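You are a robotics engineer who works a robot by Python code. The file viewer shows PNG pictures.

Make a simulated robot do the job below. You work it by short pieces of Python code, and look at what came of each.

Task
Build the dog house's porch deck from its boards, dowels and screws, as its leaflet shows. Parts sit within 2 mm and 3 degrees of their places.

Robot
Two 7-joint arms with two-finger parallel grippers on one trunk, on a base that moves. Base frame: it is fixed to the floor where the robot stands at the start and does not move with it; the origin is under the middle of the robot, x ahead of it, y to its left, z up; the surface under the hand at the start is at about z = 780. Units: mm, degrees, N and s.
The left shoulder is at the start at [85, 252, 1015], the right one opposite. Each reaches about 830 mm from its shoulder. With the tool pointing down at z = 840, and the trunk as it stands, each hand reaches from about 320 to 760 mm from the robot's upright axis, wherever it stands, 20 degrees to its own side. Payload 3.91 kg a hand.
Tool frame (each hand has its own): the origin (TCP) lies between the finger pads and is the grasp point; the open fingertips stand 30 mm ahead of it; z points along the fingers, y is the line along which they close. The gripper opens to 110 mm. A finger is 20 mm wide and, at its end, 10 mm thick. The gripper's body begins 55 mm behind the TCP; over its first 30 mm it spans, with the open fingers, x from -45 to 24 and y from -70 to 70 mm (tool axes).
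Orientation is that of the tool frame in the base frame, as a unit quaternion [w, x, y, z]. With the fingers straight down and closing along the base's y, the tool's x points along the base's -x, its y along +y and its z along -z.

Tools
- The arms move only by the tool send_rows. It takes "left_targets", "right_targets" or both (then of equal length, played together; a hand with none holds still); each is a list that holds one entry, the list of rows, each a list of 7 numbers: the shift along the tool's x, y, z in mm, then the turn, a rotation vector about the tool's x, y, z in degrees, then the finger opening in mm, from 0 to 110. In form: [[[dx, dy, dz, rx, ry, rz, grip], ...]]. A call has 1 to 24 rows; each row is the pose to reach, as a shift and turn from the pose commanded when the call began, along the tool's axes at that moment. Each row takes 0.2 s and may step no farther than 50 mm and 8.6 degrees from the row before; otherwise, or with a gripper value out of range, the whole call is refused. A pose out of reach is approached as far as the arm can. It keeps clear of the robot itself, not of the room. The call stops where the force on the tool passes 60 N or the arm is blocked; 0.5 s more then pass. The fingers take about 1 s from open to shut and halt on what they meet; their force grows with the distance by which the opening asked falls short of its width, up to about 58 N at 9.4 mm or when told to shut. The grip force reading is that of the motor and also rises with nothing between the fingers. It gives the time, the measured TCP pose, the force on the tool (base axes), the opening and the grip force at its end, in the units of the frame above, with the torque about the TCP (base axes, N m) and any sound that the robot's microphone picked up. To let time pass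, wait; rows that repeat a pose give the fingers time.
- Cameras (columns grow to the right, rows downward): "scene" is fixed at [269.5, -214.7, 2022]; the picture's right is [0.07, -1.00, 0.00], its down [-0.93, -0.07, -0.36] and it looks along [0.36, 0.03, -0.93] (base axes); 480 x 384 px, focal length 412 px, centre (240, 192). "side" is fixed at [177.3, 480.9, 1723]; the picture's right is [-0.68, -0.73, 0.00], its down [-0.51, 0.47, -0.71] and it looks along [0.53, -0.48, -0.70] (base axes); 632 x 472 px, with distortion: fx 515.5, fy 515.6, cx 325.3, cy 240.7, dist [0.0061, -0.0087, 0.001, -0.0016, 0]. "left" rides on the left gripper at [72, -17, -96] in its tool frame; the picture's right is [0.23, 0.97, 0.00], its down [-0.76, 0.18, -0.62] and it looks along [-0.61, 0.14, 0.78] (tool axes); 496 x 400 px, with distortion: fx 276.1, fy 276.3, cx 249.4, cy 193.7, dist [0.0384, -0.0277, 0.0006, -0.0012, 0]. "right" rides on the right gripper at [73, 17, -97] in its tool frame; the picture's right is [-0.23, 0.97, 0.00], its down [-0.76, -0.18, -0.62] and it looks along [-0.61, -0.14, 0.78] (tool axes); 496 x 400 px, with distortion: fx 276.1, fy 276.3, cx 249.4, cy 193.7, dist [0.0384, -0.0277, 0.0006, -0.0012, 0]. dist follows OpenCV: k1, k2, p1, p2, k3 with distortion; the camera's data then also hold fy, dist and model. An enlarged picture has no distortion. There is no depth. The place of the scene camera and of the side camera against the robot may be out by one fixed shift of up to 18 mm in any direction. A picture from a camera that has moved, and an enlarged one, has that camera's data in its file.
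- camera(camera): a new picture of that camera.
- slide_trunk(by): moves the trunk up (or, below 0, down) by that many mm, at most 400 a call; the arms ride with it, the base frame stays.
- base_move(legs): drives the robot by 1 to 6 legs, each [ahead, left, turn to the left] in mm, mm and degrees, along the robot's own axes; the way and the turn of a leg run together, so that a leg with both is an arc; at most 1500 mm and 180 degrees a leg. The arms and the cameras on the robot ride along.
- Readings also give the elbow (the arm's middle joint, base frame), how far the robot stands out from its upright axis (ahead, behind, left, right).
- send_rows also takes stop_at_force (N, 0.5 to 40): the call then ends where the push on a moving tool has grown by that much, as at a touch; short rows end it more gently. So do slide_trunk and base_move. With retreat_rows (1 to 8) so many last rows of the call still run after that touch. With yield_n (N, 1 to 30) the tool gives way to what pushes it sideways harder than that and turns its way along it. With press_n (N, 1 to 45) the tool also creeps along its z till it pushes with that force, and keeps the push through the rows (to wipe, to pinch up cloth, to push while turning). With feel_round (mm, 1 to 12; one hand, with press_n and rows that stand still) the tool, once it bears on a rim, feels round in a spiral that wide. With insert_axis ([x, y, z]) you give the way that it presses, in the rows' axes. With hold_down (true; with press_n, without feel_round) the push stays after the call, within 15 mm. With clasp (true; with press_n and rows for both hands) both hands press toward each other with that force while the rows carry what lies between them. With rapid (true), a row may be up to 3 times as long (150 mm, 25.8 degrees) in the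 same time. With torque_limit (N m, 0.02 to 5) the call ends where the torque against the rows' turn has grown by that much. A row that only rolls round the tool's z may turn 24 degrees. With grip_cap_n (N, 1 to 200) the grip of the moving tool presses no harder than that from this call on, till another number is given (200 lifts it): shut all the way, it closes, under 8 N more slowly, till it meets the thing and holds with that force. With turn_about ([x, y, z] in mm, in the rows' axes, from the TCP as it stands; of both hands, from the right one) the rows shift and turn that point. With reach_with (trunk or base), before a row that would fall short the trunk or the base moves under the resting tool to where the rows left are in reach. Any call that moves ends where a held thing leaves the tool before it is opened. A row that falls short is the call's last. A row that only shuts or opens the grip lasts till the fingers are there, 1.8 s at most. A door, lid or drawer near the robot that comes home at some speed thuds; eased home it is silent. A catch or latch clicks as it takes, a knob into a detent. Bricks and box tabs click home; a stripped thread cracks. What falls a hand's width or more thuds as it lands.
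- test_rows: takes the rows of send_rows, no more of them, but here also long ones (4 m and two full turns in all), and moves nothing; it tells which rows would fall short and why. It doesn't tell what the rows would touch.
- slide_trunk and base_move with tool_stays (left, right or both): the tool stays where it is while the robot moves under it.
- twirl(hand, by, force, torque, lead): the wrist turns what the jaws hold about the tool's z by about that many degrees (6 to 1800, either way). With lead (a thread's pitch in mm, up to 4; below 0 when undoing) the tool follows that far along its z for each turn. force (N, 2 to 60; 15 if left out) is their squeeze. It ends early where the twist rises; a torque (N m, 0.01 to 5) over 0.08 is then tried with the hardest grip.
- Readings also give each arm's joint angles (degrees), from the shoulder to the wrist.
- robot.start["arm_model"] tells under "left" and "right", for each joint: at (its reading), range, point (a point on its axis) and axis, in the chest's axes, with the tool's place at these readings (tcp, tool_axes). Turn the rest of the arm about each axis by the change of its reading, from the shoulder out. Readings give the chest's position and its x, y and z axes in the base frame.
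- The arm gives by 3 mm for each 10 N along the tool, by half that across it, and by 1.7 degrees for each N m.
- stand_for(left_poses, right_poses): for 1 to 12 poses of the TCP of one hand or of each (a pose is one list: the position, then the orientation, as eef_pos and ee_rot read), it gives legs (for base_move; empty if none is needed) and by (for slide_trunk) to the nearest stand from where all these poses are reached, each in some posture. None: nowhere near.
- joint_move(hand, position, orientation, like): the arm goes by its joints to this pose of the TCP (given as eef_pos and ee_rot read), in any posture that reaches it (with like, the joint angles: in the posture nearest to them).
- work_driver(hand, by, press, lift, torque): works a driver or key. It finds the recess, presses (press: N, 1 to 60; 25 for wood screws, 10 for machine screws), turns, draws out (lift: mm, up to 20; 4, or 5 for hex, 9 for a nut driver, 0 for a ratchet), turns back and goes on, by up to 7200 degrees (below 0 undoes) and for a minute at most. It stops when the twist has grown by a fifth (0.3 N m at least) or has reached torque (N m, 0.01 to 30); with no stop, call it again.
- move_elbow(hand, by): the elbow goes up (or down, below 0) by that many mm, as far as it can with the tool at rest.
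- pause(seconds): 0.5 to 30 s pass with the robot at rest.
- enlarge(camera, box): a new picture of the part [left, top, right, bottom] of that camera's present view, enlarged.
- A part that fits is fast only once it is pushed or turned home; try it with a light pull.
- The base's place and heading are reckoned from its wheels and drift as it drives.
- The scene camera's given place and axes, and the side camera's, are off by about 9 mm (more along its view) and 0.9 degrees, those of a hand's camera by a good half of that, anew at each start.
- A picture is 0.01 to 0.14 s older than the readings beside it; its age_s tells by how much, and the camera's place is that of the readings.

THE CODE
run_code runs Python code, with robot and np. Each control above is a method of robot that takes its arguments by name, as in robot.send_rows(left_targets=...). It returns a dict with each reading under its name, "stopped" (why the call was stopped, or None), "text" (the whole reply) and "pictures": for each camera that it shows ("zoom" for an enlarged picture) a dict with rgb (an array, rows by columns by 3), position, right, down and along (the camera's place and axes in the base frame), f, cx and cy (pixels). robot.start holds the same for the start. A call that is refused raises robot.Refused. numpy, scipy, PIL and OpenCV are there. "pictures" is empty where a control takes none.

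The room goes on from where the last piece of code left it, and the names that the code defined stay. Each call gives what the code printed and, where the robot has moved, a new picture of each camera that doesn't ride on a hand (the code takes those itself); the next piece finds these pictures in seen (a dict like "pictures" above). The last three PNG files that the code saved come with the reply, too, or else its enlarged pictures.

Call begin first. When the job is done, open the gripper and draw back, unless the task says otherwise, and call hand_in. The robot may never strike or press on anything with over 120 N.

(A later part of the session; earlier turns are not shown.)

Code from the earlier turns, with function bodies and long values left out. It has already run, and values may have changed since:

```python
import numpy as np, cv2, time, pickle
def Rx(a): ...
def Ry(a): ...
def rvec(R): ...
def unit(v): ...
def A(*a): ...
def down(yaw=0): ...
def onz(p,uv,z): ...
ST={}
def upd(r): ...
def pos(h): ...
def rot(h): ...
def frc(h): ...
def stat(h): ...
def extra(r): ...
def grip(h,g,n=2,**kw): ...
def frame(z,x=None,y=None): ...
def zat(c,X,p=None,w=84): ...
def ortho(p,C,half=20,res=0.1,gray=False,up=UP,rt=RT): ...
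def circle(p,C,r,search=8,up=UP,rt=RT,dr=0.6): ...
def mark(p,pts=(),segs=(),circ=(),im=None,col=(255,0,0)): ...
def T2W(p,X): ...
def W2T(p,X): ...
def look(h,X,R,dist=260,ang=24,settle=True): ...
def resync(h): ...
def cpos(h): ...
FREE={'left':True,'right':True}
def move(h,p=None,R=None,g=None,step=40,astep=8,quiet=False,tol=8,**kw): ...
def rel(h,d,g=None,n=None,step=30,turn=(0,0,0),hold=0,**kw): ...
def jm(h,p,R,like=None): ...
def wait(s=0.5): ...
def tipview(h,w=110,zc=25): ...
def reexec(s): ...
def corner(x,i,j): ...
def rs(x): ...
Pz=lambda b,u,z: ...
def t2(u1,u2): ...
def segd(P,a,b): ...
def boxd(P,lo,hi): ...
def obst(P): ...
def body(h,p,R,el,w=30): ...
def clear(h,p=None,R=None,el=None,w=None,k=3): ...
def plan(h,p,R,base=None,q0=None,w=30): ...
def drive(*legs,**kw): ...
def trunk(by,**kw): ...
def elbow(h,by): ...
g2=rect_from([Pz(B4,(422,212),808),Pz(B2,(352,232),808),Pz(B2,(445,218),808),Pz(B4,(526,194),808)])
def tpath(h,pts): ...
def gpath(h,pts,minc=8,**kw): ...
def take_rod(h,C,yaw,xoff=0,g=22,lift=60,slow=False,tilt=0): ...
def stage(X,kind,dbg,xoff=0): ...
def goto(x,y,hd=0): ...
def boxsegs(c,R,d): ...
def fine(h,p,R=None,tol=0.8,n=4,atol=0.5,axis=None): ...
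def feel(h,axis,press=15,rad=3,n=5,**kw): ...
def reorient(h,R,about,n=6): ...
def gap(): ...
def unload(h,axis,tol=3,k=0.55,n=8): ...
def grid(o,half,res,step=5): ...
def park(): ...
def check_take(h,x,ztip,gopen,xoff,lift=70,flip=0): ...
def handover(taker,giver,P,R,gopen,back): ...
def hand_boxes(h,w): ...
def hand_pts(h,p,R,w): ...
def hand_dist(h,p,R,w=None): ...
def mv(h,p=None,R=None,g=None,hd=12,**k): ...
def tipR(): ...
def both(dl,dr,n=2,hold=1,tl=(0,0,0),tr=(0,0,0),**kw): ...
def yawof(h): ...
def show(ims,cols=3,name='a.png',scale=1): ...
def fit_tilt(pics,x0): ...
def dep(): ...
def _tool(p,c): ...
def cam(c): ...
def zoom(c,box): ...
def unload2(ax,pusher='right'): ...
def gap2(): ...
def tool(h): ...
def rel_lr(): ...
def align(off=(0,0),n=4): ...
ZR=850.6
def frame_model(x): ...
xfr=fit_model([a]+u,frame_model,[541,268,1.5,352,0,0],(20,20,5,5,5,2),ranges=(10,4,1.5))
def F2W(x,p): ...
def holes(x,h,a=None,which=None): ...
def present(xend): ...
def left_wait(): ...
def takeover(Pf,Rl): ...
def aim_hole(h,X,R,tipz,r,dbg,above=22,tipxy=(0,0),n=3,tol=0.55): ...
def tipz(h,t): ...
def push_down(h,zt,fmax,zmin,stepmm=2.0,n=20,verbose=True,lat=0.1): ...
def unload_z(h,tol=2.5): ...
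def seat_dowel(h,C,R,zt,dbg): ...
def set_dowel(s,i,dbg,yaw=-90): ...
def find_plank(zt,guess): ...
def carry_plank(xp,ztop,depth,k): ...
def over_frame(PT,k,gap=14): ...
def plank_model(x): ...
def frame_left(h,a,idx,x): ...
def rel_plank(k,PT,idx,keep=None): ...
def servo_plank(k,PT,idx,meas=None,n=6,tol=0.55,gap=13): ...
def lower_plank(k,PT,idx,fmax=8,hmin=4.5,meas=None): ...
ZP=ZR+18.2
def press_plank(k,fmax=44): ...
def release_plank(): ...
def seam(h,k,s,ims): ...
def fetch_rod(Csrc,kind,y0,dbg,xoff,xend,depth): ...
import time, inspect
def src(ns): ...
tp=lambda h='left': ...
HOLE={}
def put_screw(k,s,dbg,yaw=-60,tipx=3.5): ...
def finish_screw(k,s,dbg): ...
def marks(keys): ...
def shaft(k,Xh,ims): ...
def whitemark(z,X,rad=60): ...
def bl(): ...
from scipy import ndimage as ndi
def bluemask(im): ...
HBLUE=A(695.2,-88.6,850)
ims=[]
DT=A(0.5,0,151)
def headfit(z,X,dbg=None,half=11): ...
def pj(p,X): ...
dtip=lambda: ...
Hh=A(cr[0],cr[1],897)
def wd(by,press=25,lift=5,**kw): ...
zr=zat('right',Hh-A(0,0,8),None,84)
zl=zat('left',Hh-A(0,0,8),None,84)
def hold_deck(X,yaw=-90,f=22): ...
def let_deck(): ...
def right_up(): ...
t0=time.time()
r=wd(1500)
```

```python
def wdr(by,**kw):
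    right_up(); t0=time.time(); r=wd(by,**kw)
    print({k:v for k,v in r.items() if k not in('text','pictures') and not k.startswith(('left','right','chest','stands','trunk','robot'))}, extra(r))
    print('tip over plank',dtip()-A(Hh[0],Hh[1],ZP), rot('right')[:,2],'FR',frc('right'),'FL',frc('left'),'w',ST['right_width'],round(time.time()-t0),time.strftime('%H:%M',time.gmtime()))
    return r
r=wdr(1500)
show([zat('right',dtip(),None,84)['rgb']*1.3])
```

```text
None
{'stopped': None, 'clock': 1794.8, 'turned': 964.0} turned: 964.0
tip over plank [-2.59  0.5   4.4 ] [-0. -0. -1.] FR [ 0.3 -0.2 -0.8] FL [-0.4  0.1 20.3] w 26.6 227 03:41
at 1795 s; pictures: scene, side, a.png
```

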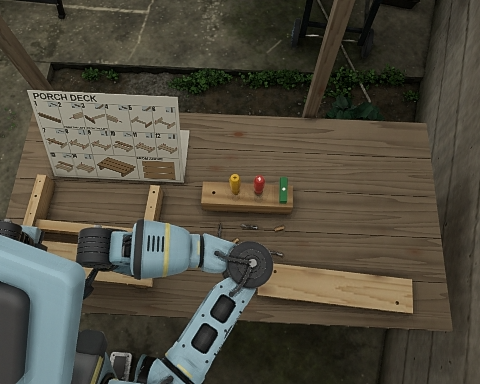

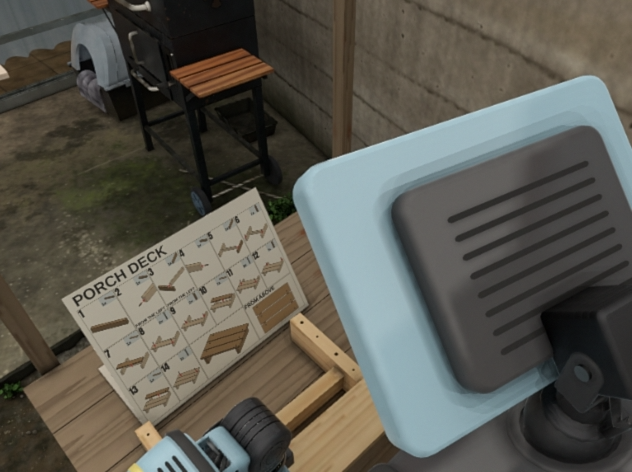

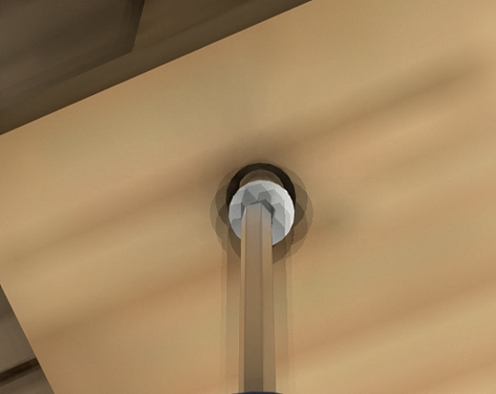

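```python
r=wdr(1100)
show([zat('right',dtip(),None,84)['rgb']*1.3])
```

```text
None
{'stopped': None, 'clock': 1841.9, 'turned': 723.0} turned: 723.0
tip over plank [-1.7  -0.75 -1.9 ] [ 0. -0. -1.] FR [-0.4  0.4 -1.5] FL [-1.2 -0.4 19.7] w 26.6 180 03:44
at 1842 s; pictures: scene, side, a.png
```

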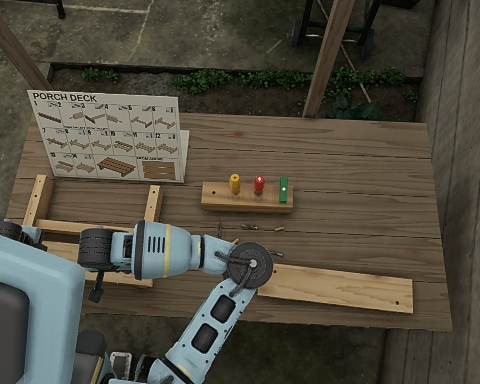

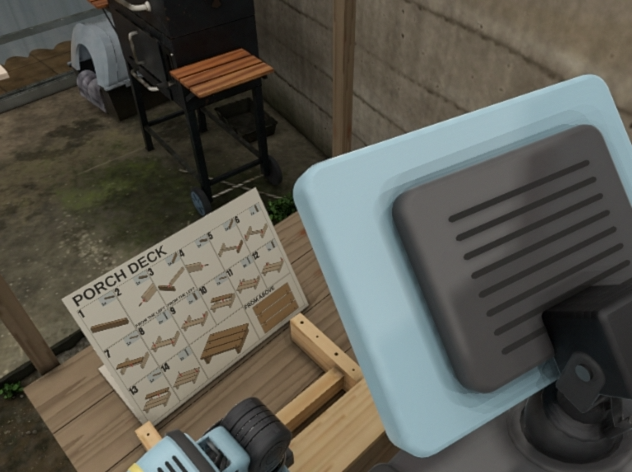

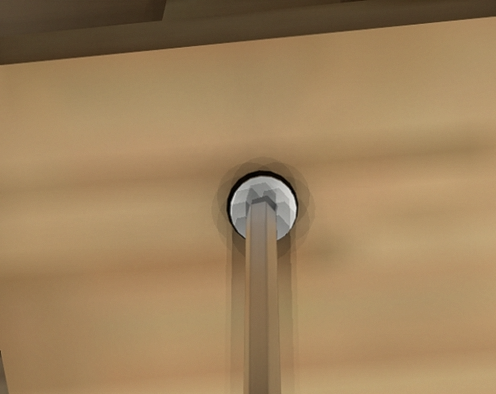

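```python
print(r['text'][-300:]); stat('right')
def yaw_of(h): R=rot(h); return np.degrees(np.arctan2(-R[1,0],-R[0,0]))
print(yaw_of('right'))
for i in range(6):
    if frc('right')[2]>10: break
    rel('right',A(0,0,-1.5),n=1,hold=1); print(dtip()[2]-ZP,frc('right'))
for i in range(4):
    r=rel('right',A(0,0,-0.05),turn=(0,0,-6),n=2,hold=2); print(round(yaw_of('right'),1),dtip()[2]-ZP,frc('right'),ST['right_wrist_torque'],r['stopped'])
    if abs(ST['right_wrist_torque'][2])>1.3: break
```

```text
t_elbow: [427.8, -215.2, 1143.3]
trunk travel left (down, up): [-438.0, 76.0]
robot x, y, heading: [79.9, 190.5, 0.1]
stands out: [411.0, 280.0, 534.0, 470.0]
chest position: [115.3, 188.1, 1185.2]
chest axes: [[0.925, -0.0021, -0.3799], [0.0025, 1.0, 0.0004], [0.3799, -0.0013, 0.925]]
turned: 723.0
right p [ 418.1   85.6 1017.9] z [0.0, -0.004, -1.0] y [-0.156, 0.988, -0.004] F [-0.4  0.4 -1.5] T [0.0, -0.01, 0.0] w 26.6 g 57.7 q [104.3, 31.7, -76.2, 130.3, 91.1, -101.9, 88.8] elb [427.8, -215.2, 1143.3]
8.946777280183602
-4.097337260948393 [-0.2 -0.5 -0.8]
-5.697337260948416 [-0.2  0.3  0.2]
-7.6993310655556115 [ 0.8  0.3 -1. ]
-9.298321159490001 [ 0.5  0.6 -1.2]
-10.098701952766646 [-0.8  1.5  0.2]
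-8.696235418240235 [0.2 1.  4.1]
4.5 -10.49956679509421 [0.4 1.6 3.5] [0.1, -0.03, 0.99] None
-1.4 -8.998016305489045 [-0.5  0.5  1.4] [0.04, 0.11, 0.98] None
-7.8 -9.100553649539847 [0.2 0.2 4.6] [0.01, 0.12, 1.01] None
-13.6 -9.60026100469804 [0.6 0.9 2.4] [0.09, -0.14, 0.23] None
at 1849 s; pictures: scene, side
```

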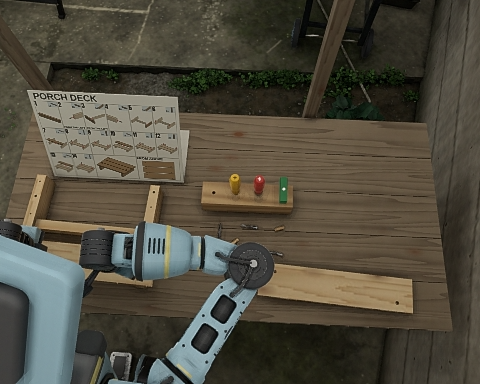

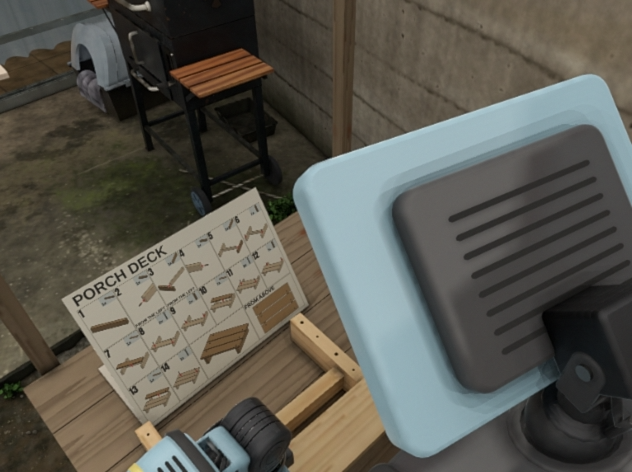

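```python
stat('right'); wait(); stat('right')
zt=tipview('right',84,145); z2=tipview('right',150,40)
show([mark(zt,pts=[T2W(zt,(0,0,q)) for q in(130,140,150,160)]),z2],2,scale=1.5)
```

```text
right p [ 416.9   85.3 1010.2] z [0.006, -0.001, -1.0] y [0.234, 0.972, 0.001] F [0.6 0.9 2.4] T [0.09, -0.14, 0.23] w 27.1 g 57.8 q [105.0, 32.4, -78.4, 130.8, 90.0, -99.8, 111.2] elb [429.4, -216.7, 1147.1]
right p [ 417.    85.2 1010.2] z [0.004, 0.002, -1.0] y [0.238, 0.971, 0.002] F [1.  1.5 1.5] T [0.21, -0.14, 0.81] w 27.1 g 58.5 q [105.0, 32.4, -78.4, 130.7, 90.0, -99.8, 111.4] elb [429.4, -216.7, 1147.1]
at 1850 s; pictures: scene, side, a.png
```

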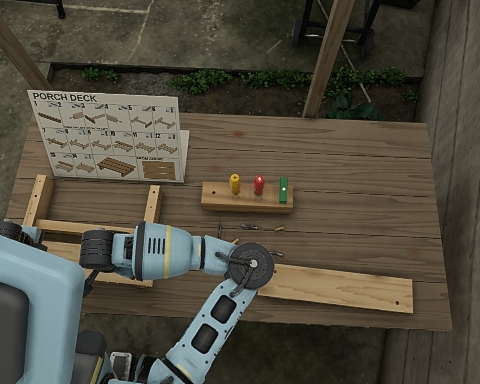

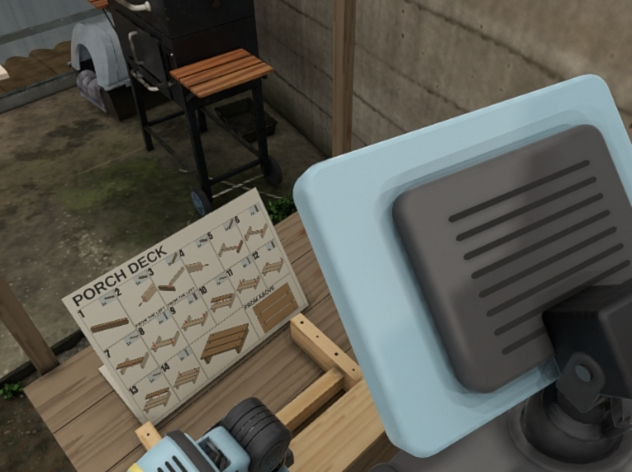

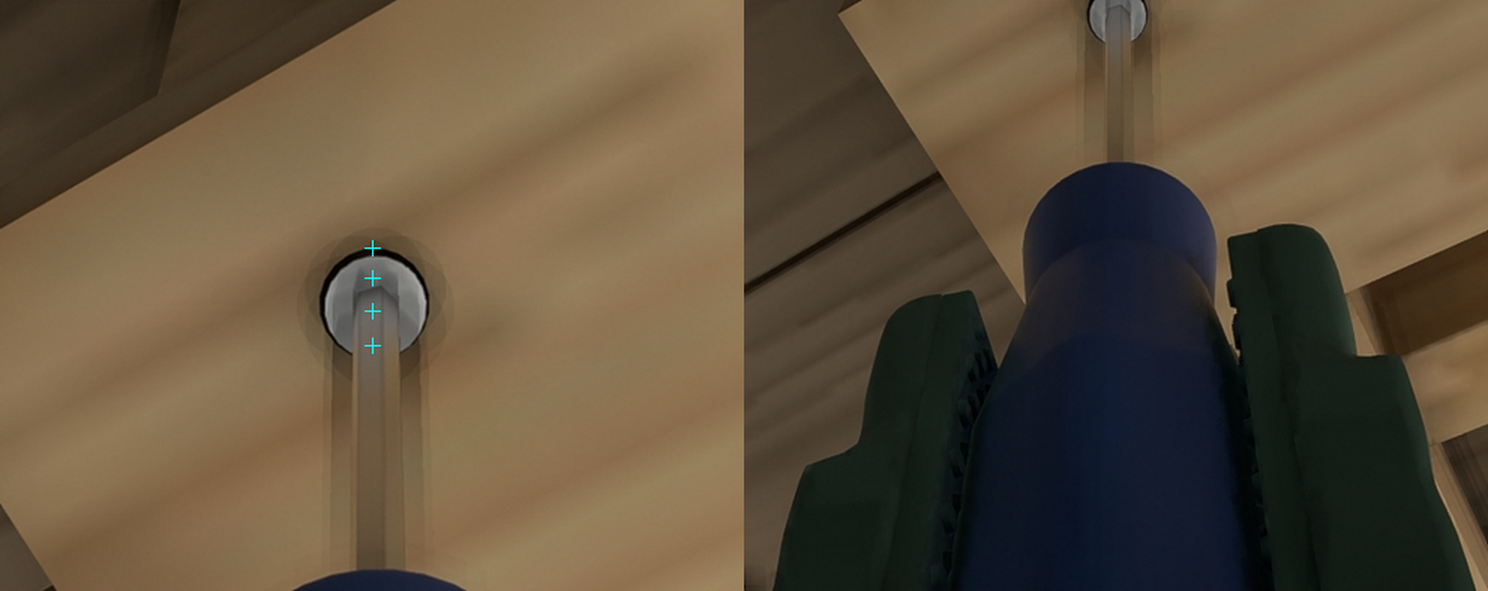

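```python
rel('right',A(0,0,0.01),turn=(0,0,2.5),n=1,hold=1); print(ST['right_wrist_torque'])
r=rel('right',A(0,0,9),n=5,hold=1); stat('right')
DT=A(0.5,0,145)
r=wdr(480,torque=1.7); print(r['text'][-200:])
zt=tipview('right',84,145); show([mark(zt,pts=[T2W(zt,(0,0,q)) for q in(130,140,150,160)])],1,scale=1.5)
```

```text
[0.2, -0.07, 0.28]
right p [ 417.5   85.9 1018. ] z [-0.0, -0.002, -1.0] y [0.219, 0.976, -0.002] F [ 0.7  0.2 -1.3] T [-0.04, 0.01, 0.0] w 26.6 g 58.3 q [105.8, 32.0, -77.6, 130.3, 91.6, -100.6, 110.4] elb [427.3, -214.4, 1150.0]
the driver slides in the grip
{'stopped': 'the driver slides in the grip', 'clock': 1864.2, 'turned': 199.0} turned: 199.0 / stopped: the driver slides in the grip
tip over plank [-1.9  -1.25 -5.1 ] [ 0.  0. -1.] FR [-1.8  0.1 -0.6] FL [-0.6 -0.5 20. ] w 29.3 57 03:47
80.0, 534.0, 470.0]
chest position: [115.4, 188.1, 1184.7]
chest axes: [[0.9246, -0.0023, -0.381], [0.0026, 1.0, 0.0004], [0.381, -0.0013, 0.9246]]
turned: 199.0
stopped: the driver slides in the grip
at 1864 s; pictures: scene, side, a.png
```

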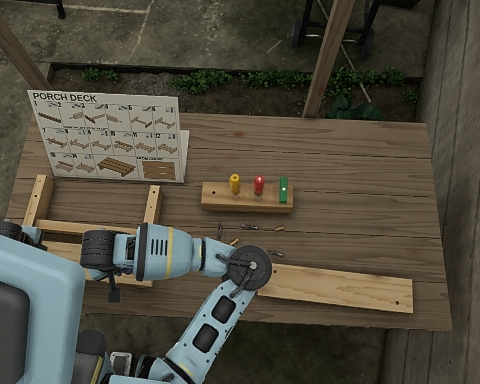

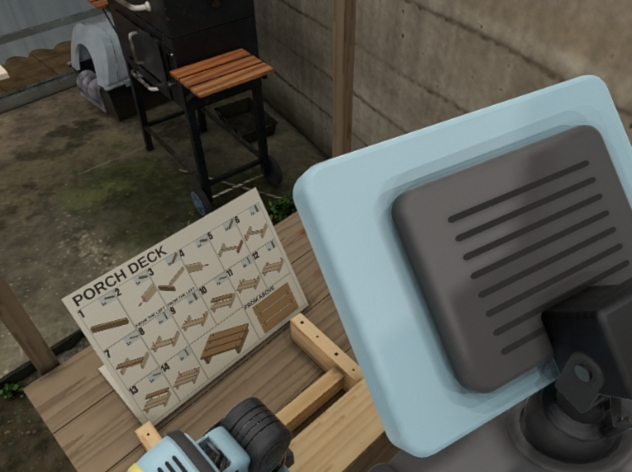

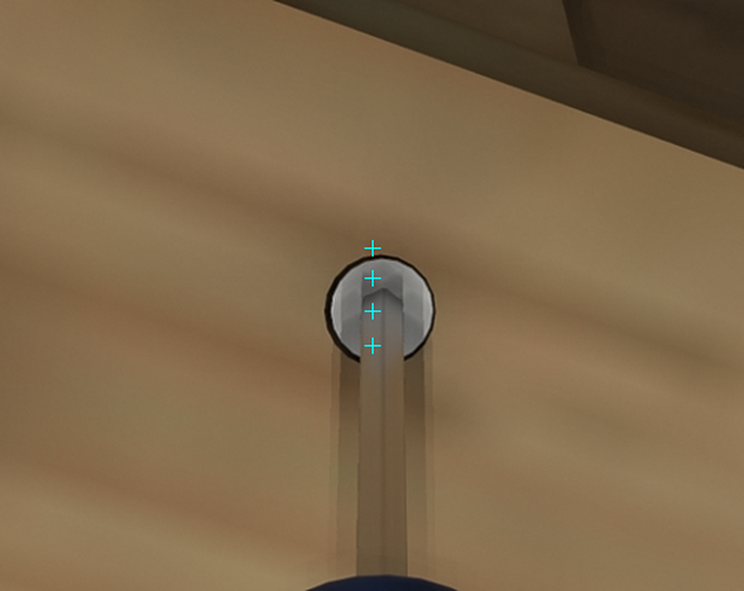

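```python
stat('right')
r=rel('right',A(0,0,12),n=6,stop_at_force=10); print(r['stopped']); stat('right'); FREE['right']=True
rel('right',A(0,0,45),step=20)
let_deck()
def headview(k,s,dbg,R=None,dist=215):
    C=HOLE[(k,s)]; R=Rx(-42)@down(-90) if R is None else R
    look('left',C,R,dist,ang=22); z=zat('left',C,None,84)
    o=ortho(z,C,10,0.04); dbg.append(grid(np.clip(o*1.3,0,255),10,0.04,2)); print('view dir',unit(C-z['position'])); return z
mv('left',A(440,330,1020),Rx(-25)@down(-90),g=60)
dbg=[]; z=headview(0,-1,dbg); dbg.append(np.rot90(z['rgb'],2)*1.3); show(dbg,2,scale=1.4); stat('right')
```

```text
right p [ 417.6   84.6 1008.7] z [0.002, 0.001, -1.0] y [-0.532, 0.847, -0.001] F [-1.8  0.1 -0.6] T [-0.04, 0.13, -0.04] w 29.3 g 58.0 q [99.9, 31.4, -73.4, 130.7, 88.1, -104.4, 65.0] elb [428.0, -217.0, 1123.7]
None
right p [ 417.6   83.9 1021. ] z [0.003, 0.003, -1.0] y [-0.529, 0.849, 0.001] F [ 0.3 -0.3 -1.4] T [-0.01, -0.02, 0.03] w 29.5 g 58.0 q [108.1, 32.6, -79.0, 130.6, 92.5, -98.9, 65.6] elb [429.7, -219.2, 1161.4]
view dir [ 0.08 -0.9  -0.42]
right p [ 419.    86.9 1063.4] z [0.001, 0.002, -1.0] y [-0.529, 0.849, 0.001] F [-0.4 -0.1 -0.7] T [0.0, 0.03, 0.0] w 29.5 g 58.1 q [115.5, 32.3, -77.9, 129.0, 100.5, -98.9, 65.6] elb [427.2, -216.7, 1201.2]
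at 1873 s; pictures: scene, side, a.png
```

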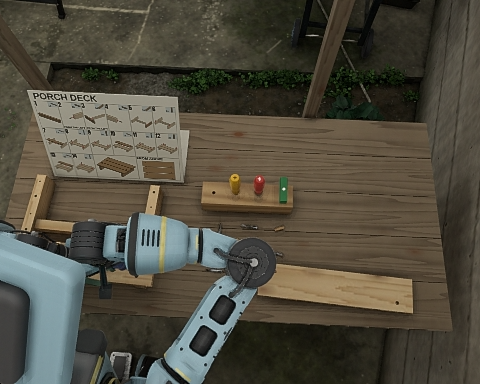

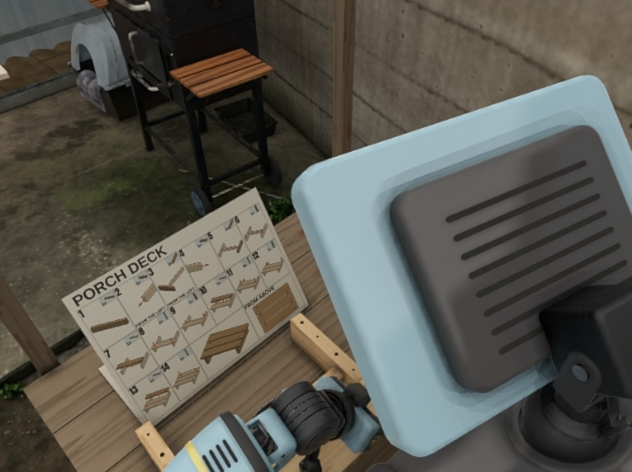

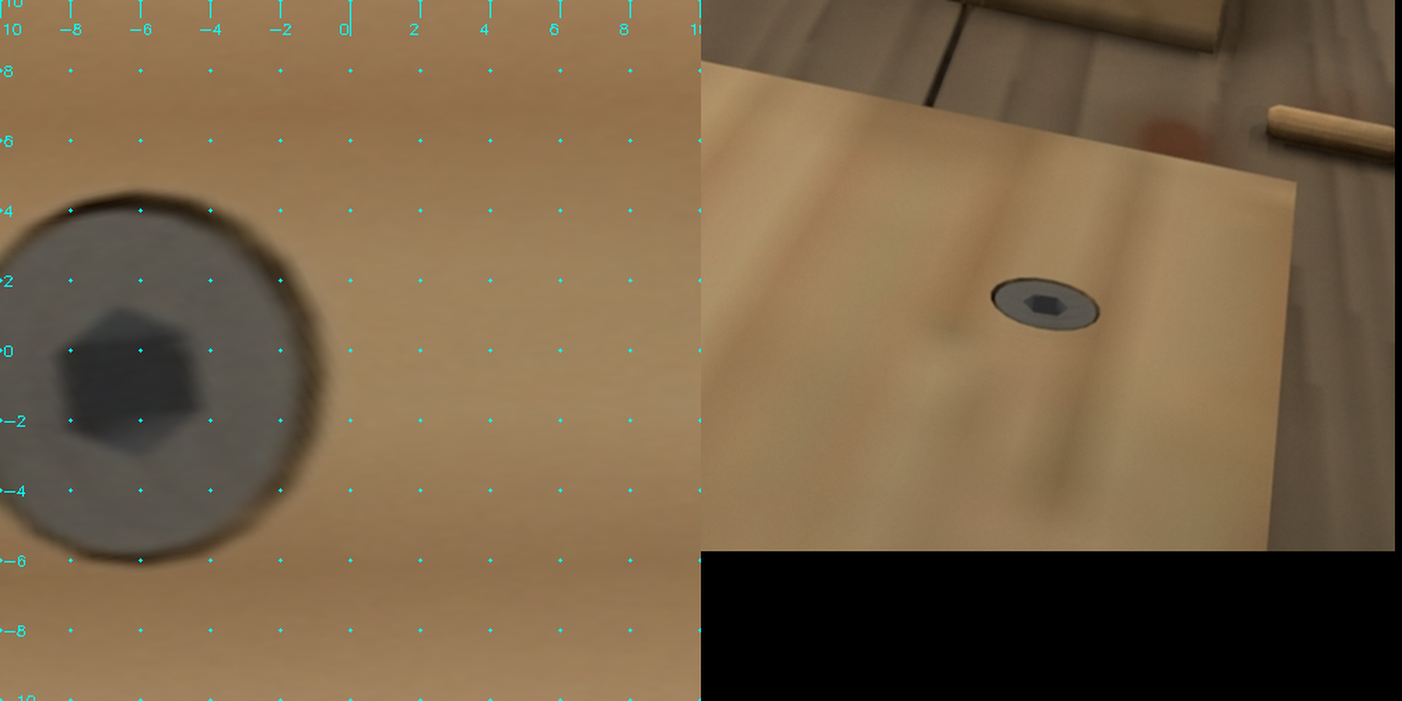

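```python
left_wait()
mv('right',A(520,60,1095),down(-20)); mv('right',A(680,-80,1090),down(-85))
dbg=[]; R=down(-85)
C,e=aim_hole('right',HBLUE,R,143,5.5,dbg,above=32,tipxy=(0,0.5))
dbg.append(mark(tipview('right',84,145),pts=[]))
show(dbg,2)
```

```text
hole [694.4  -87.93 850.  ] 5.47 1.0 left to go [ 0.16 -0.14]
at 1885 s; pictures: scene, side, a.png
```

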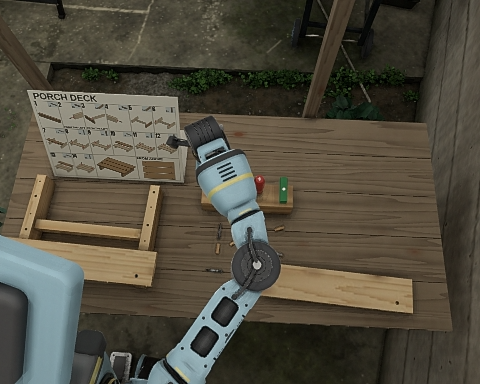

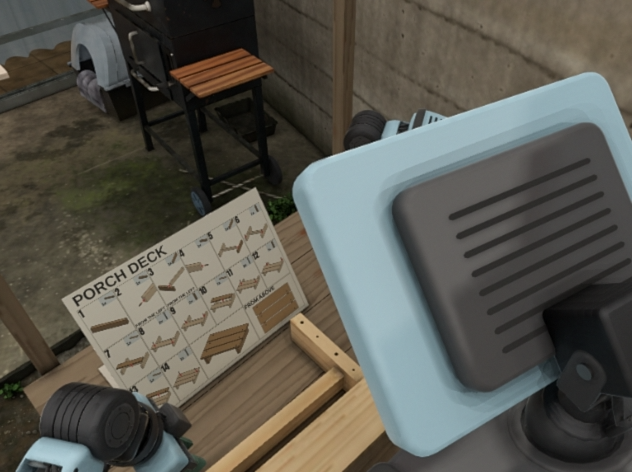

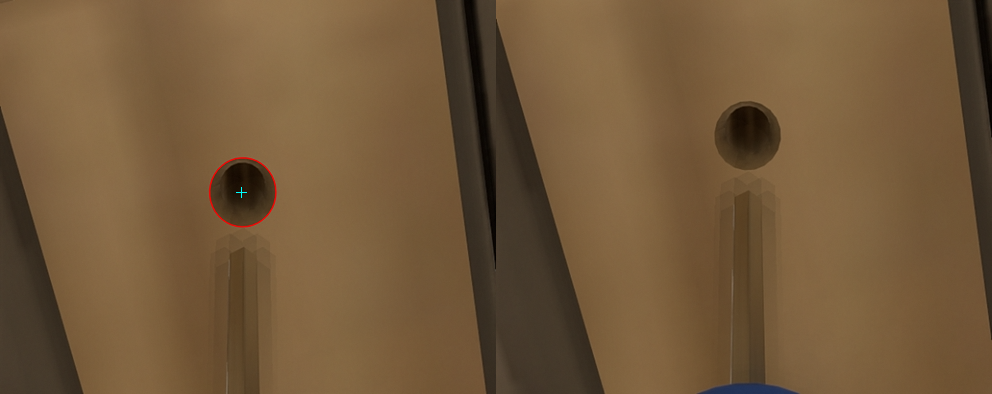

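```python
FREE['right']=False
rel('right',A(0,0,-22),n=3)
r=rel('right',A(0,0,-40),n=20,stop_at_force=4); print(r['stopped'],pos('right'),frc('right'))
if not r['stopped']:
    r=rel('right',A(0,0,-48),n=24,stop_at_force=4); print(r['stopped'],pos('right'),frc('right'))
show([tipview('right',150,40)])
```

```text
None [694.  -86.4 961.2] [-0.7  0.6 -0.8]
stopped in row 21 (right hand): the force on the tool changed by as much as was asked; the commanded pose now lies on the row's line, as far along as the tool got [693.2 -88.5 926.1] [-0.1 -0.9 -0.2]
at 1895 s; pictures: scene, side, a.png
```

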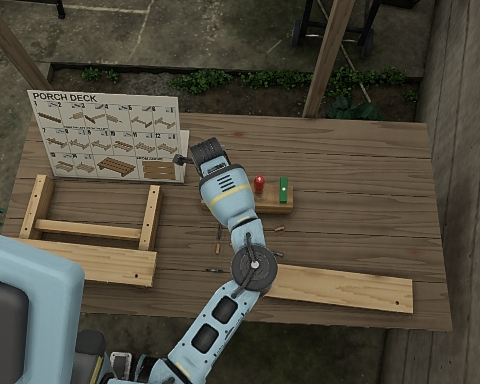

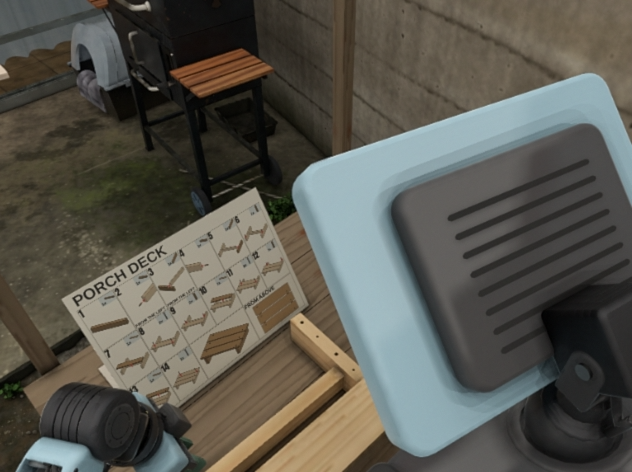

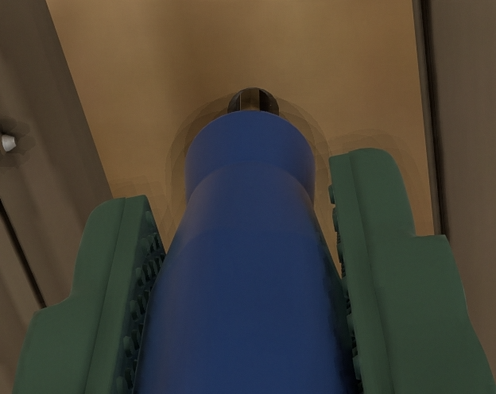

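```python
grip('right',40,1); grip('right',58,2); FREE['right']=True
rel('right',A(0,0,30),step=10); rel('right',A(0,0,100),step=30)
gpath('right',[(A(640,-200,1070),down(0)),(A(690,-330,1040),down(94))],g=104)
wait(); Tg=A(707.8,-294.3,916.1); a=cam('right'); g1=zat('right',Tg,a,150)
gpath('right',[(A(690,-420,1000),Rx(35)@down(94))]); wait(); a=cam('right'); g2=zat('right',Tg-A(0,0,30),a,150)
ims=[grid(np.clip(ortho(g1,Tg,45,0.15)*1.3,0,255),45,0.15,5)]
ims.append(grid(np.clip(ortho(g2,Tg-A(0,0,30),45,0.15,up=A(0,0,1.),rt=A(1.,0,0))*1.3,0,255),45,0.15,5))
print(g2['position'])
gpath('right',[(A(620,-380,1040),down(45)),(A(570,-300,960),down(4)@Ry(-35))]); wait(); a=cam('right'); g3=zat('right',Tg-A(0,0,30),a,150)
ims.append(grid(np.clip(ortho(g3,Tg-A(0,0,30),45,0.15,up=A(0,0,1.),rt=A(0,-1.,0))*1.3,0,255),45,0.15,5)); print(g3['position'])
show(ims,3)
```

```text
at [ 688.4 -328.6 1038.8] elb [388.4, -281.9, 1195.5] [(96, 'red', 'hand'), (111, 'T', 'hand'), (155, 'yellow', 'hand')]
!! move right stopped: None err 74.4 25.9 | right hand out of reach, approached as far as the arm can: row 2 (row 2: the arm is stretched; short by 4.0 mm and 1.0 degrees) / right joints allow a turn about the tool's z of: [290.0, -60.0]
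Traceback (most recent call last):
  File "code152", line 5, in <module>
    gpath('right',[(A(690,-420,1000),Rx(35)@down(94))]); wait(); a=cam('right'); g2=zat('right',Tg-A(0,0,30),a,150)
    ~~~~~^^^^^^^^^^^^^^^^^^^^^^^^^^^^^^^^^^^^^^^^^^^^^^
  File "code43", line 10, in gpath
    mv(h,p,R,**kw)
    ~~^^^^^^^^^^^^
RuntimeError: move failed
at 1907 s; pictures: scene, side, 2449_zoom.png
```

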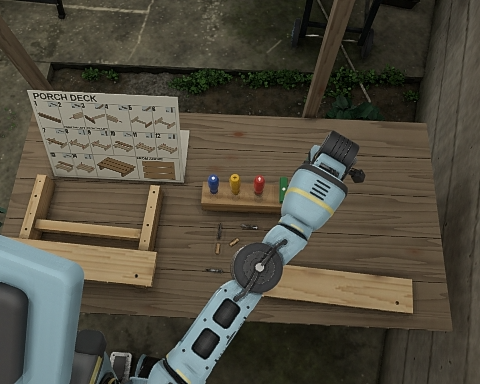

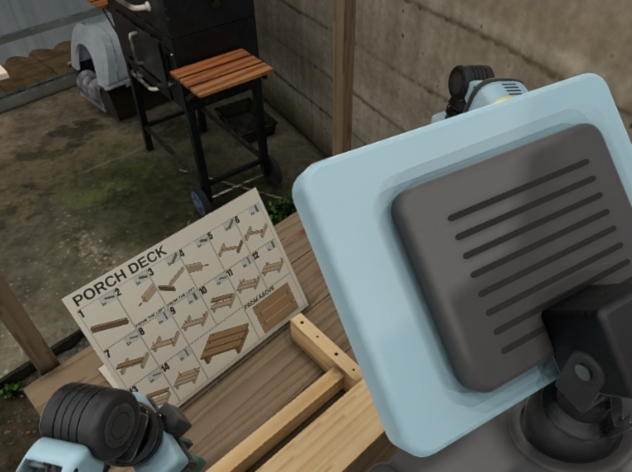

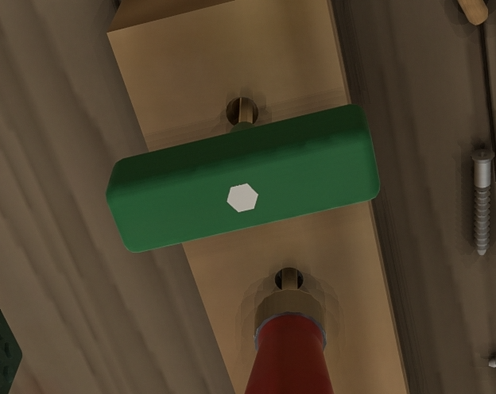

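```python
resync('right')
ims=[grid(np.clip(ortho(g1,Tg,45,0.15)*1.3,0,255),45,0.15,5)]
gpath('right',[(A(680,-320,1040),down(94))])
print(tpath('right',[(A(707,-294,1060),down(94)),(A(707,-294,910),down(94))]))
gpath('right',[(A(620,-320,1040),down(45)),(A(570,-300,960),down(4)@Ry(-35))]); wait(); a=cam('right'); g3=zat('right',Tg-A(0,0,30),a,150)
ims.append(grid(np.clip(ortho(g3,Tg-A(0,0,30),45,0.15,up=A(0,0,1.),rt=A(0,-1.,0))*1.3,0,255),45,0.15,5)); print(g3['position'])
ims.append(grid(np.clip(ortho(g1,Tg-A(0,0,30),45,0.15,up=A(0,0,1.),rt=A(1.,0,0))*1.3,0,255),45,0.15,5)); print(g1['position'])
show(ims,3)
```

```text
at [ 680.  -322.9 1041.1] elb [373.3, -295.3, 1195.1] [(92, 'red', 'hand'), (113, 'T', 'hand'), (150, 'yellow', 'hand')]
ok
at [ 570.2 -301.1  961. ] elb [171.4, -395.7, 1172.9] [(90, 'T', 'hand'), (105, 'red', 'hand'), (123, 'yellow', 'hand')]
[ 445.17 -293.59 1002.4 ]
[ 678.43 -408.82 1143.78]
at 1913 s; pictures: scene, side, a.png
```

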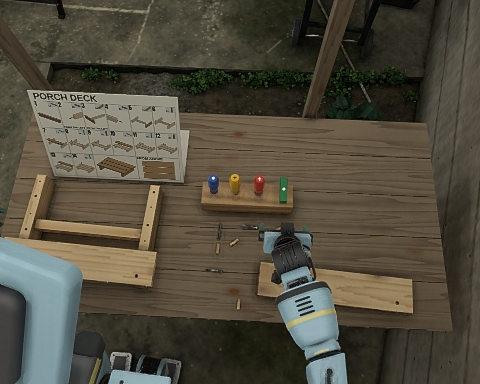

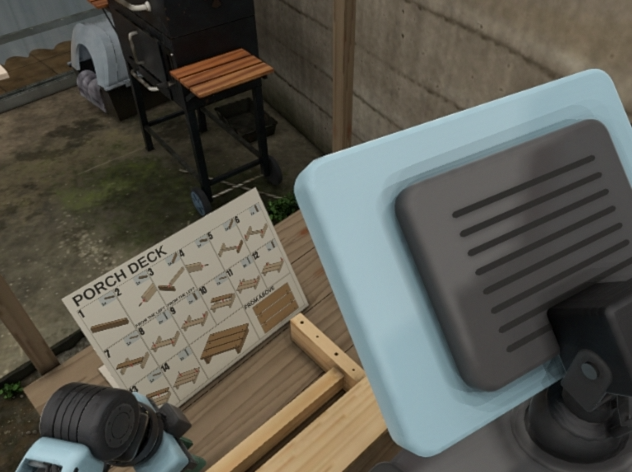

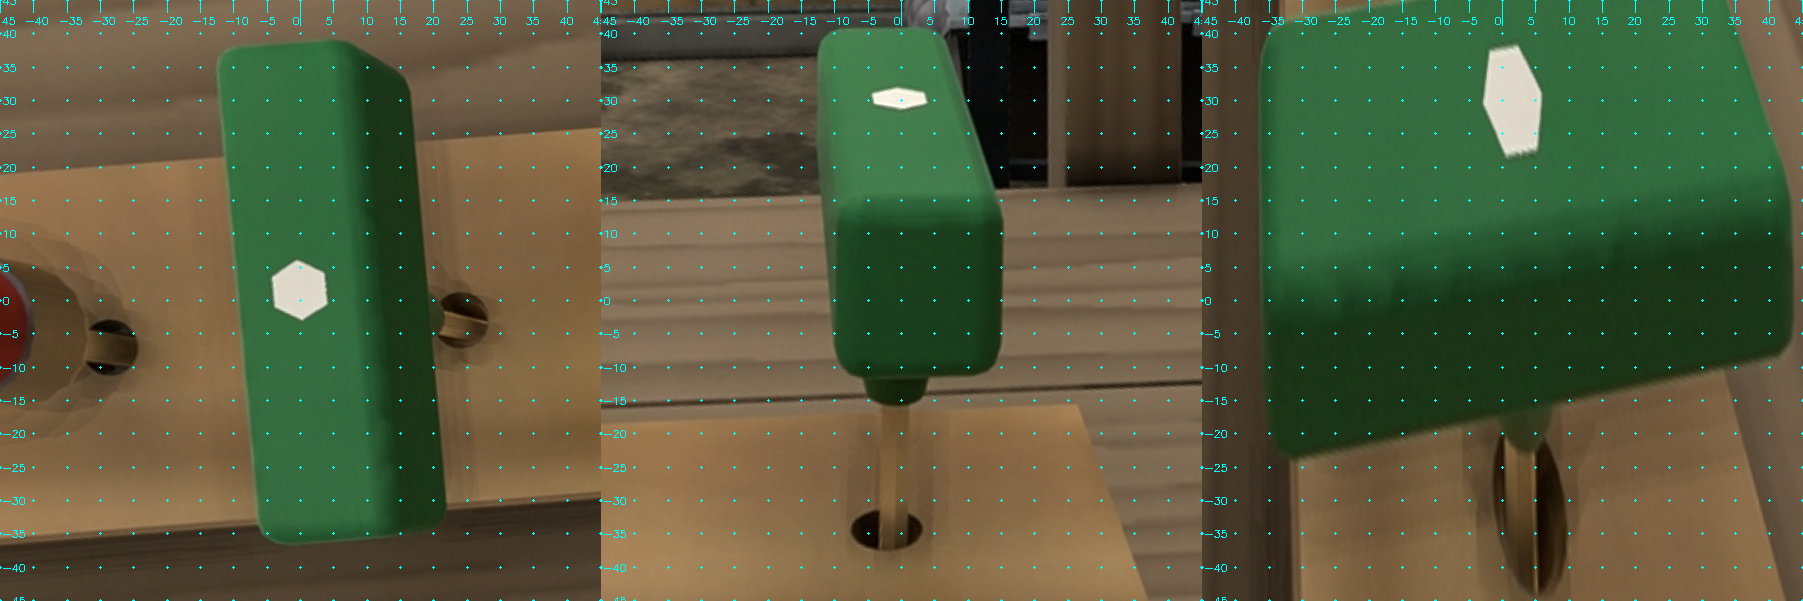

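```python
def greenmark(z):
    im=z['rgb'].astype(float); b=(im[...,1]>1.4*im[...,0])&(im[...,1]>1.2*im[...,2])&(im[...,1]>40)
    b=cv2.morphologyEx(b.astype(np.uint8),cv2.MORPH_OPEN,np.ones((3,3)))
    m=ndi.binary_fill_holes(b)&(b==0)&(im.min(2)>90)
    n,lab,st,ce=cv2.connectedComponentsWithStats(m.astype(np.uint8)); i=1+np.argmax(st[1:,4]); return ce[i]
Tg=A(708.3,-294.3,916.1); ug=unit(A(-0.012,-0.011,1)); Rg_=frame(-ug,x=down(95)[:,0]); Pg=Tg-ug*3
gpath('right',[(A(600,-310,1040),down(45)),(A(690,-310,1040),down(95)),(Pg+ug*100,Rg_)],g=100)
print(clear('right',Pg,Rg_,np.array(ST['right_elbow'])-A(0,0,40),100,k=5))
mv('right',Pg+ug*45,Rg_,step=12); fine('right',Pg+ug*45,Rg_,atol=0.3); wait()
z=zat('right',Tg,None,200); c=onz(z,greenmark(z),916.1); print(c,W2T(z,c),clear('right'))
show([mark(z,segs=[(T2W(z,(0,-37,42)),T2W(z,(0,37,42)))],pts=[Tg])])
```

```text
at [ 707.5 -294.6 1013.3] elb [400.7, -263.2, 1180.1] [(54, 'red', 'hand'), (84, 'T', 'hand'), (115, 'yellow', 'hand')]
[(-1, 'T', 'hand'), (7, 'red', 'hand'), (50, 'rack', 'hand'), (74, 'yellow', 'hand'), (142, 'blue', 'hand')]
[ 707.27 -293.55  916.1 ] [ 0.29  0.77 41.91] [(29, 'T', 'hand'), (38, 'red', 'hand'), (86, 'yellow', 'hand')]
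at 1923 s; pictures: scene, side, a.png
```

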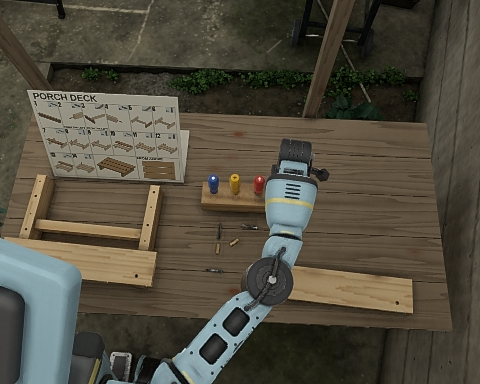

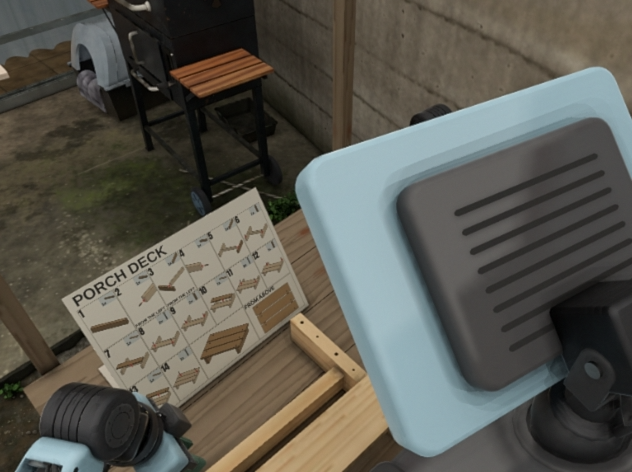

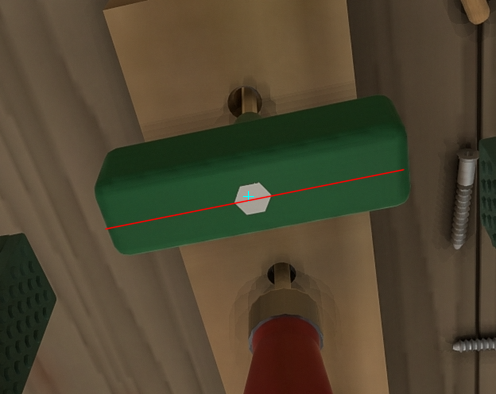

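```python
Pg=A(707.8,-294.2,915)
r=move('right',Pg,Rg_,step=4,stop_at_force=3); print(r['stopped'],pos('right')); assert not r['stopped']
fine('right',Pg,Rg_,tol=0.7,atol=0.3); FREE['right']=False
grip('right',82,1); grip('right',0,3); wait(); stat('right'); PgT=tool('right'); print(PgT[0])
z1=tipview('right',220,30)
r=rel('right',ug*20,n=8,stop_at_force=8); print(r['stopped'])
r=rel('right',ug*80,n=14,stop_at_force=8); print(r['stopped']); FREE['right']=True; wait(); stat('right')
z=zat('right',A(709,-292,850),None,84); ch=circle(z,A(709,-292,850),5.5,6); print(ch); HGREEN=ch[0]
zt=tipview('right',84,125)
show([z1,mark(z,circ=[(ch[0],ch[1])]),mark(zt,pts=[T2W(zt,(0,0,q)) for q in(110,120,130,140)])],3)
```

```text
None [ 706.5 -294.8  916.4]
right p [ 707.9 -293.8  915.3] z [0.012, 0.013, -1.0] y [-0.996, -0.089, -0.013] F [-0.5 -0.4  0. ] T [0.0, 0.02, 0.02] w 75.2 g 57.3 q [101.1, 40.0, -81.3, 38.5, 84.2, -83.9, -97.1] elb [400.2, -255.8, 1136.0]
[ 708.35 -294.1   914.43]
None
None
right p [ 707.3 -295.4 1014.3] z [0.012, 0.013, -1.0] y [-0.996, -0.089, -0.013] F [ 0.1 -0.3 -1.6] T [0.03, 0.0, -0.02] w 75.2 g 58.2 q [109.9, 41.5, -78.8, 41.4, 82.3, -94.6, -95.9] elb [401.6, -263.5, 1179.4]
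(array([ 710.19, -291.99,  850.  ]), np.float64(5.4929722972061485), 0.026141477078189194, np.float64(0.875))
at 1935 s; pictures: scene, side, a.png
```

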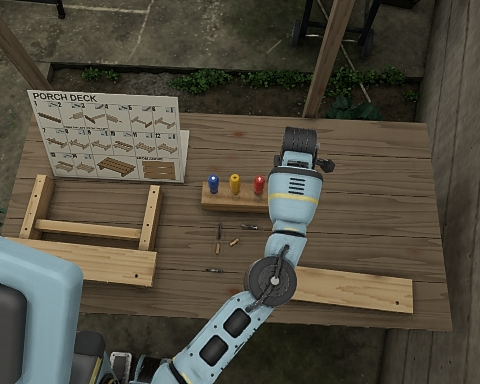

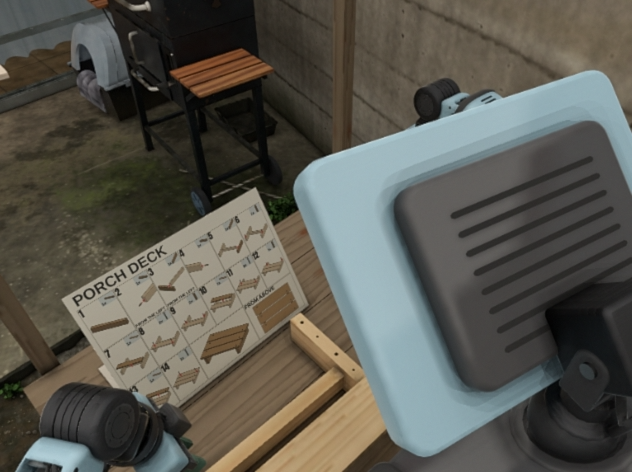

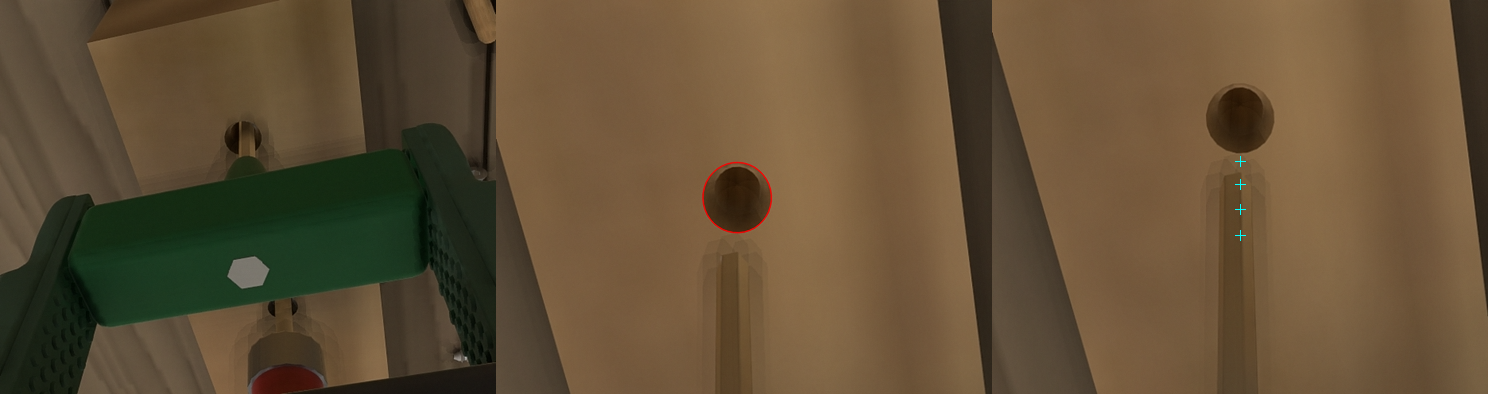

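```python
def tipcal(L,yaws=(0,90,180)):
    P0_=A(520,120,944+L); mv('right',P0_,down(yaws[0]))
    mv('left',A(500,330,1040),Rx(-35)@down(-90),g=60); look('left',A(520,120,954),Rx(-45)@down(-90),250,ang=24); ims=[]
    for yw in yaws:
        mv('right',P0_,down(yw)); wait(); pr_,Rr_=tool('right'); Xt=pr_+Rr_@A(0,0,L)
        z=zat('left',Xt+A(0,0,20),None,110); v=Xt-z['position']; v[2]=0; v=unit(v); rt=unit(np.cross(v,-Rr_[:,2]))
        o=ortho(z,Xt+A(0,0,15),25,0.1,up=-Rr_[:,2],rt=rt); ims.append(grid(np.clip(o*1.5,0,255),25,0.1,5)); print(yw,Rr_.T@rt)
    return ims
mv('right',A(590,-295,1040),down(95),step=25); mv('right',A(520,-100,1070),down(45))
show(tipcal(129),3)
```

```text
0 [ 1.   -0.08  0.  ]
90 [ 0.09  1.   -0.  ]
180 [-1.    0.09 -0.  ]
at 1953 s; pictures: scene, side, a.png
```

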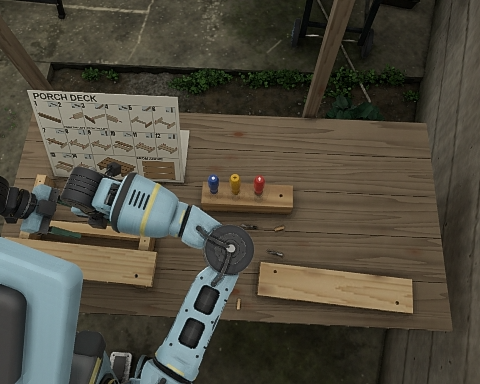

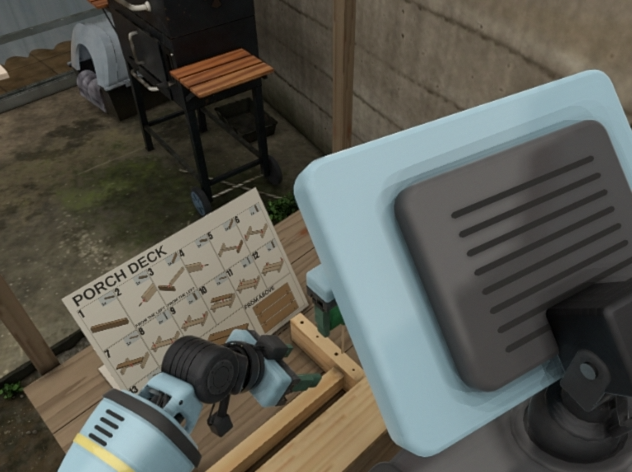

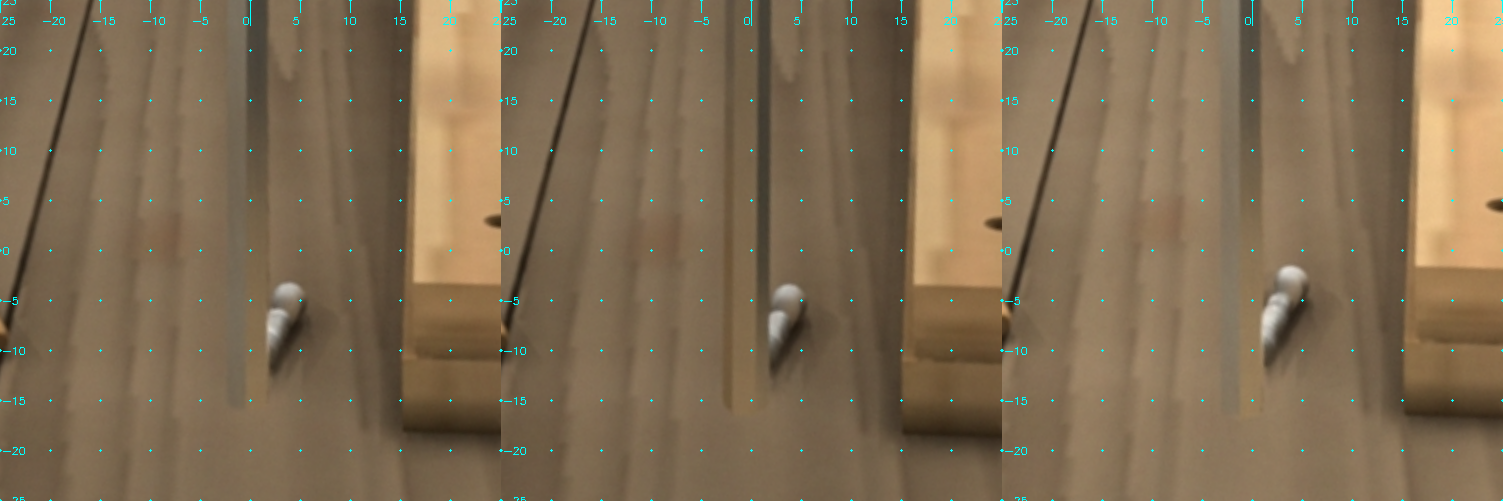

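```python
DT=A(0.3,0,129.5)
C=HOLE[(0,1)]
mv('right',A(520,120,1075),down(60))
RH=Rx(-40)@down(-90); TH=A(9,0,29)
Xh=F2W(xfr,(100,176,ZR))
print('left',tpath('left',[(Xh-RH@TH+A(0,0,100),RH),(Xh-RH@TH,RH)]))
for yw in(60,):
    print('right',tpath('right',[(C+A(0,0,129.5+65),down(yw)),(C+A(0,0,120),down(yw))]))
stat('left'); stat('right'); print(ST['chest position'],ST['trunk travel left (down, up)'])
```

```text
left ok
right right hand would fall short: row 1, 2 (row 1: the arm would meet the other arm; short by 183.0 mm and 0.0 degrees; no clear posture reaches the last pose from here; it does with the base 141.0 mm ahead and 141.0 to the l
left p [ 514.9  233.7 1027.9] z [-0.004, -0.707, -0.707] y [1.0, -0.002, -0.004] F [ 0.5 -0.7 -0.2] T [-0.01, 0.05, 0.01] w 60.3 g 0.1 q [101.6, 44.1, -81.0, 116.3, 100.7, -52.6, -23.6] elb [388.9, 650.1, 1139.5]
right p [ 520.7  119.6 1073.2] z [0.0, 0.0, -1.0] y [-0.868, 0.496, 0.0] F [-0.4 -0.3 -0.5] T [-0.01, 0.03, 0.01] w 75.2 g 57.7 q [118.3, 24.6, -83.3, 105.0, 98.0, -97.4, 21.0] elb [443.1, -176.0, 1216.4]
[114.1, 188.1, 1189.5] [-443.0, 71.0]
at 1957 s; pictures: scene, side
```

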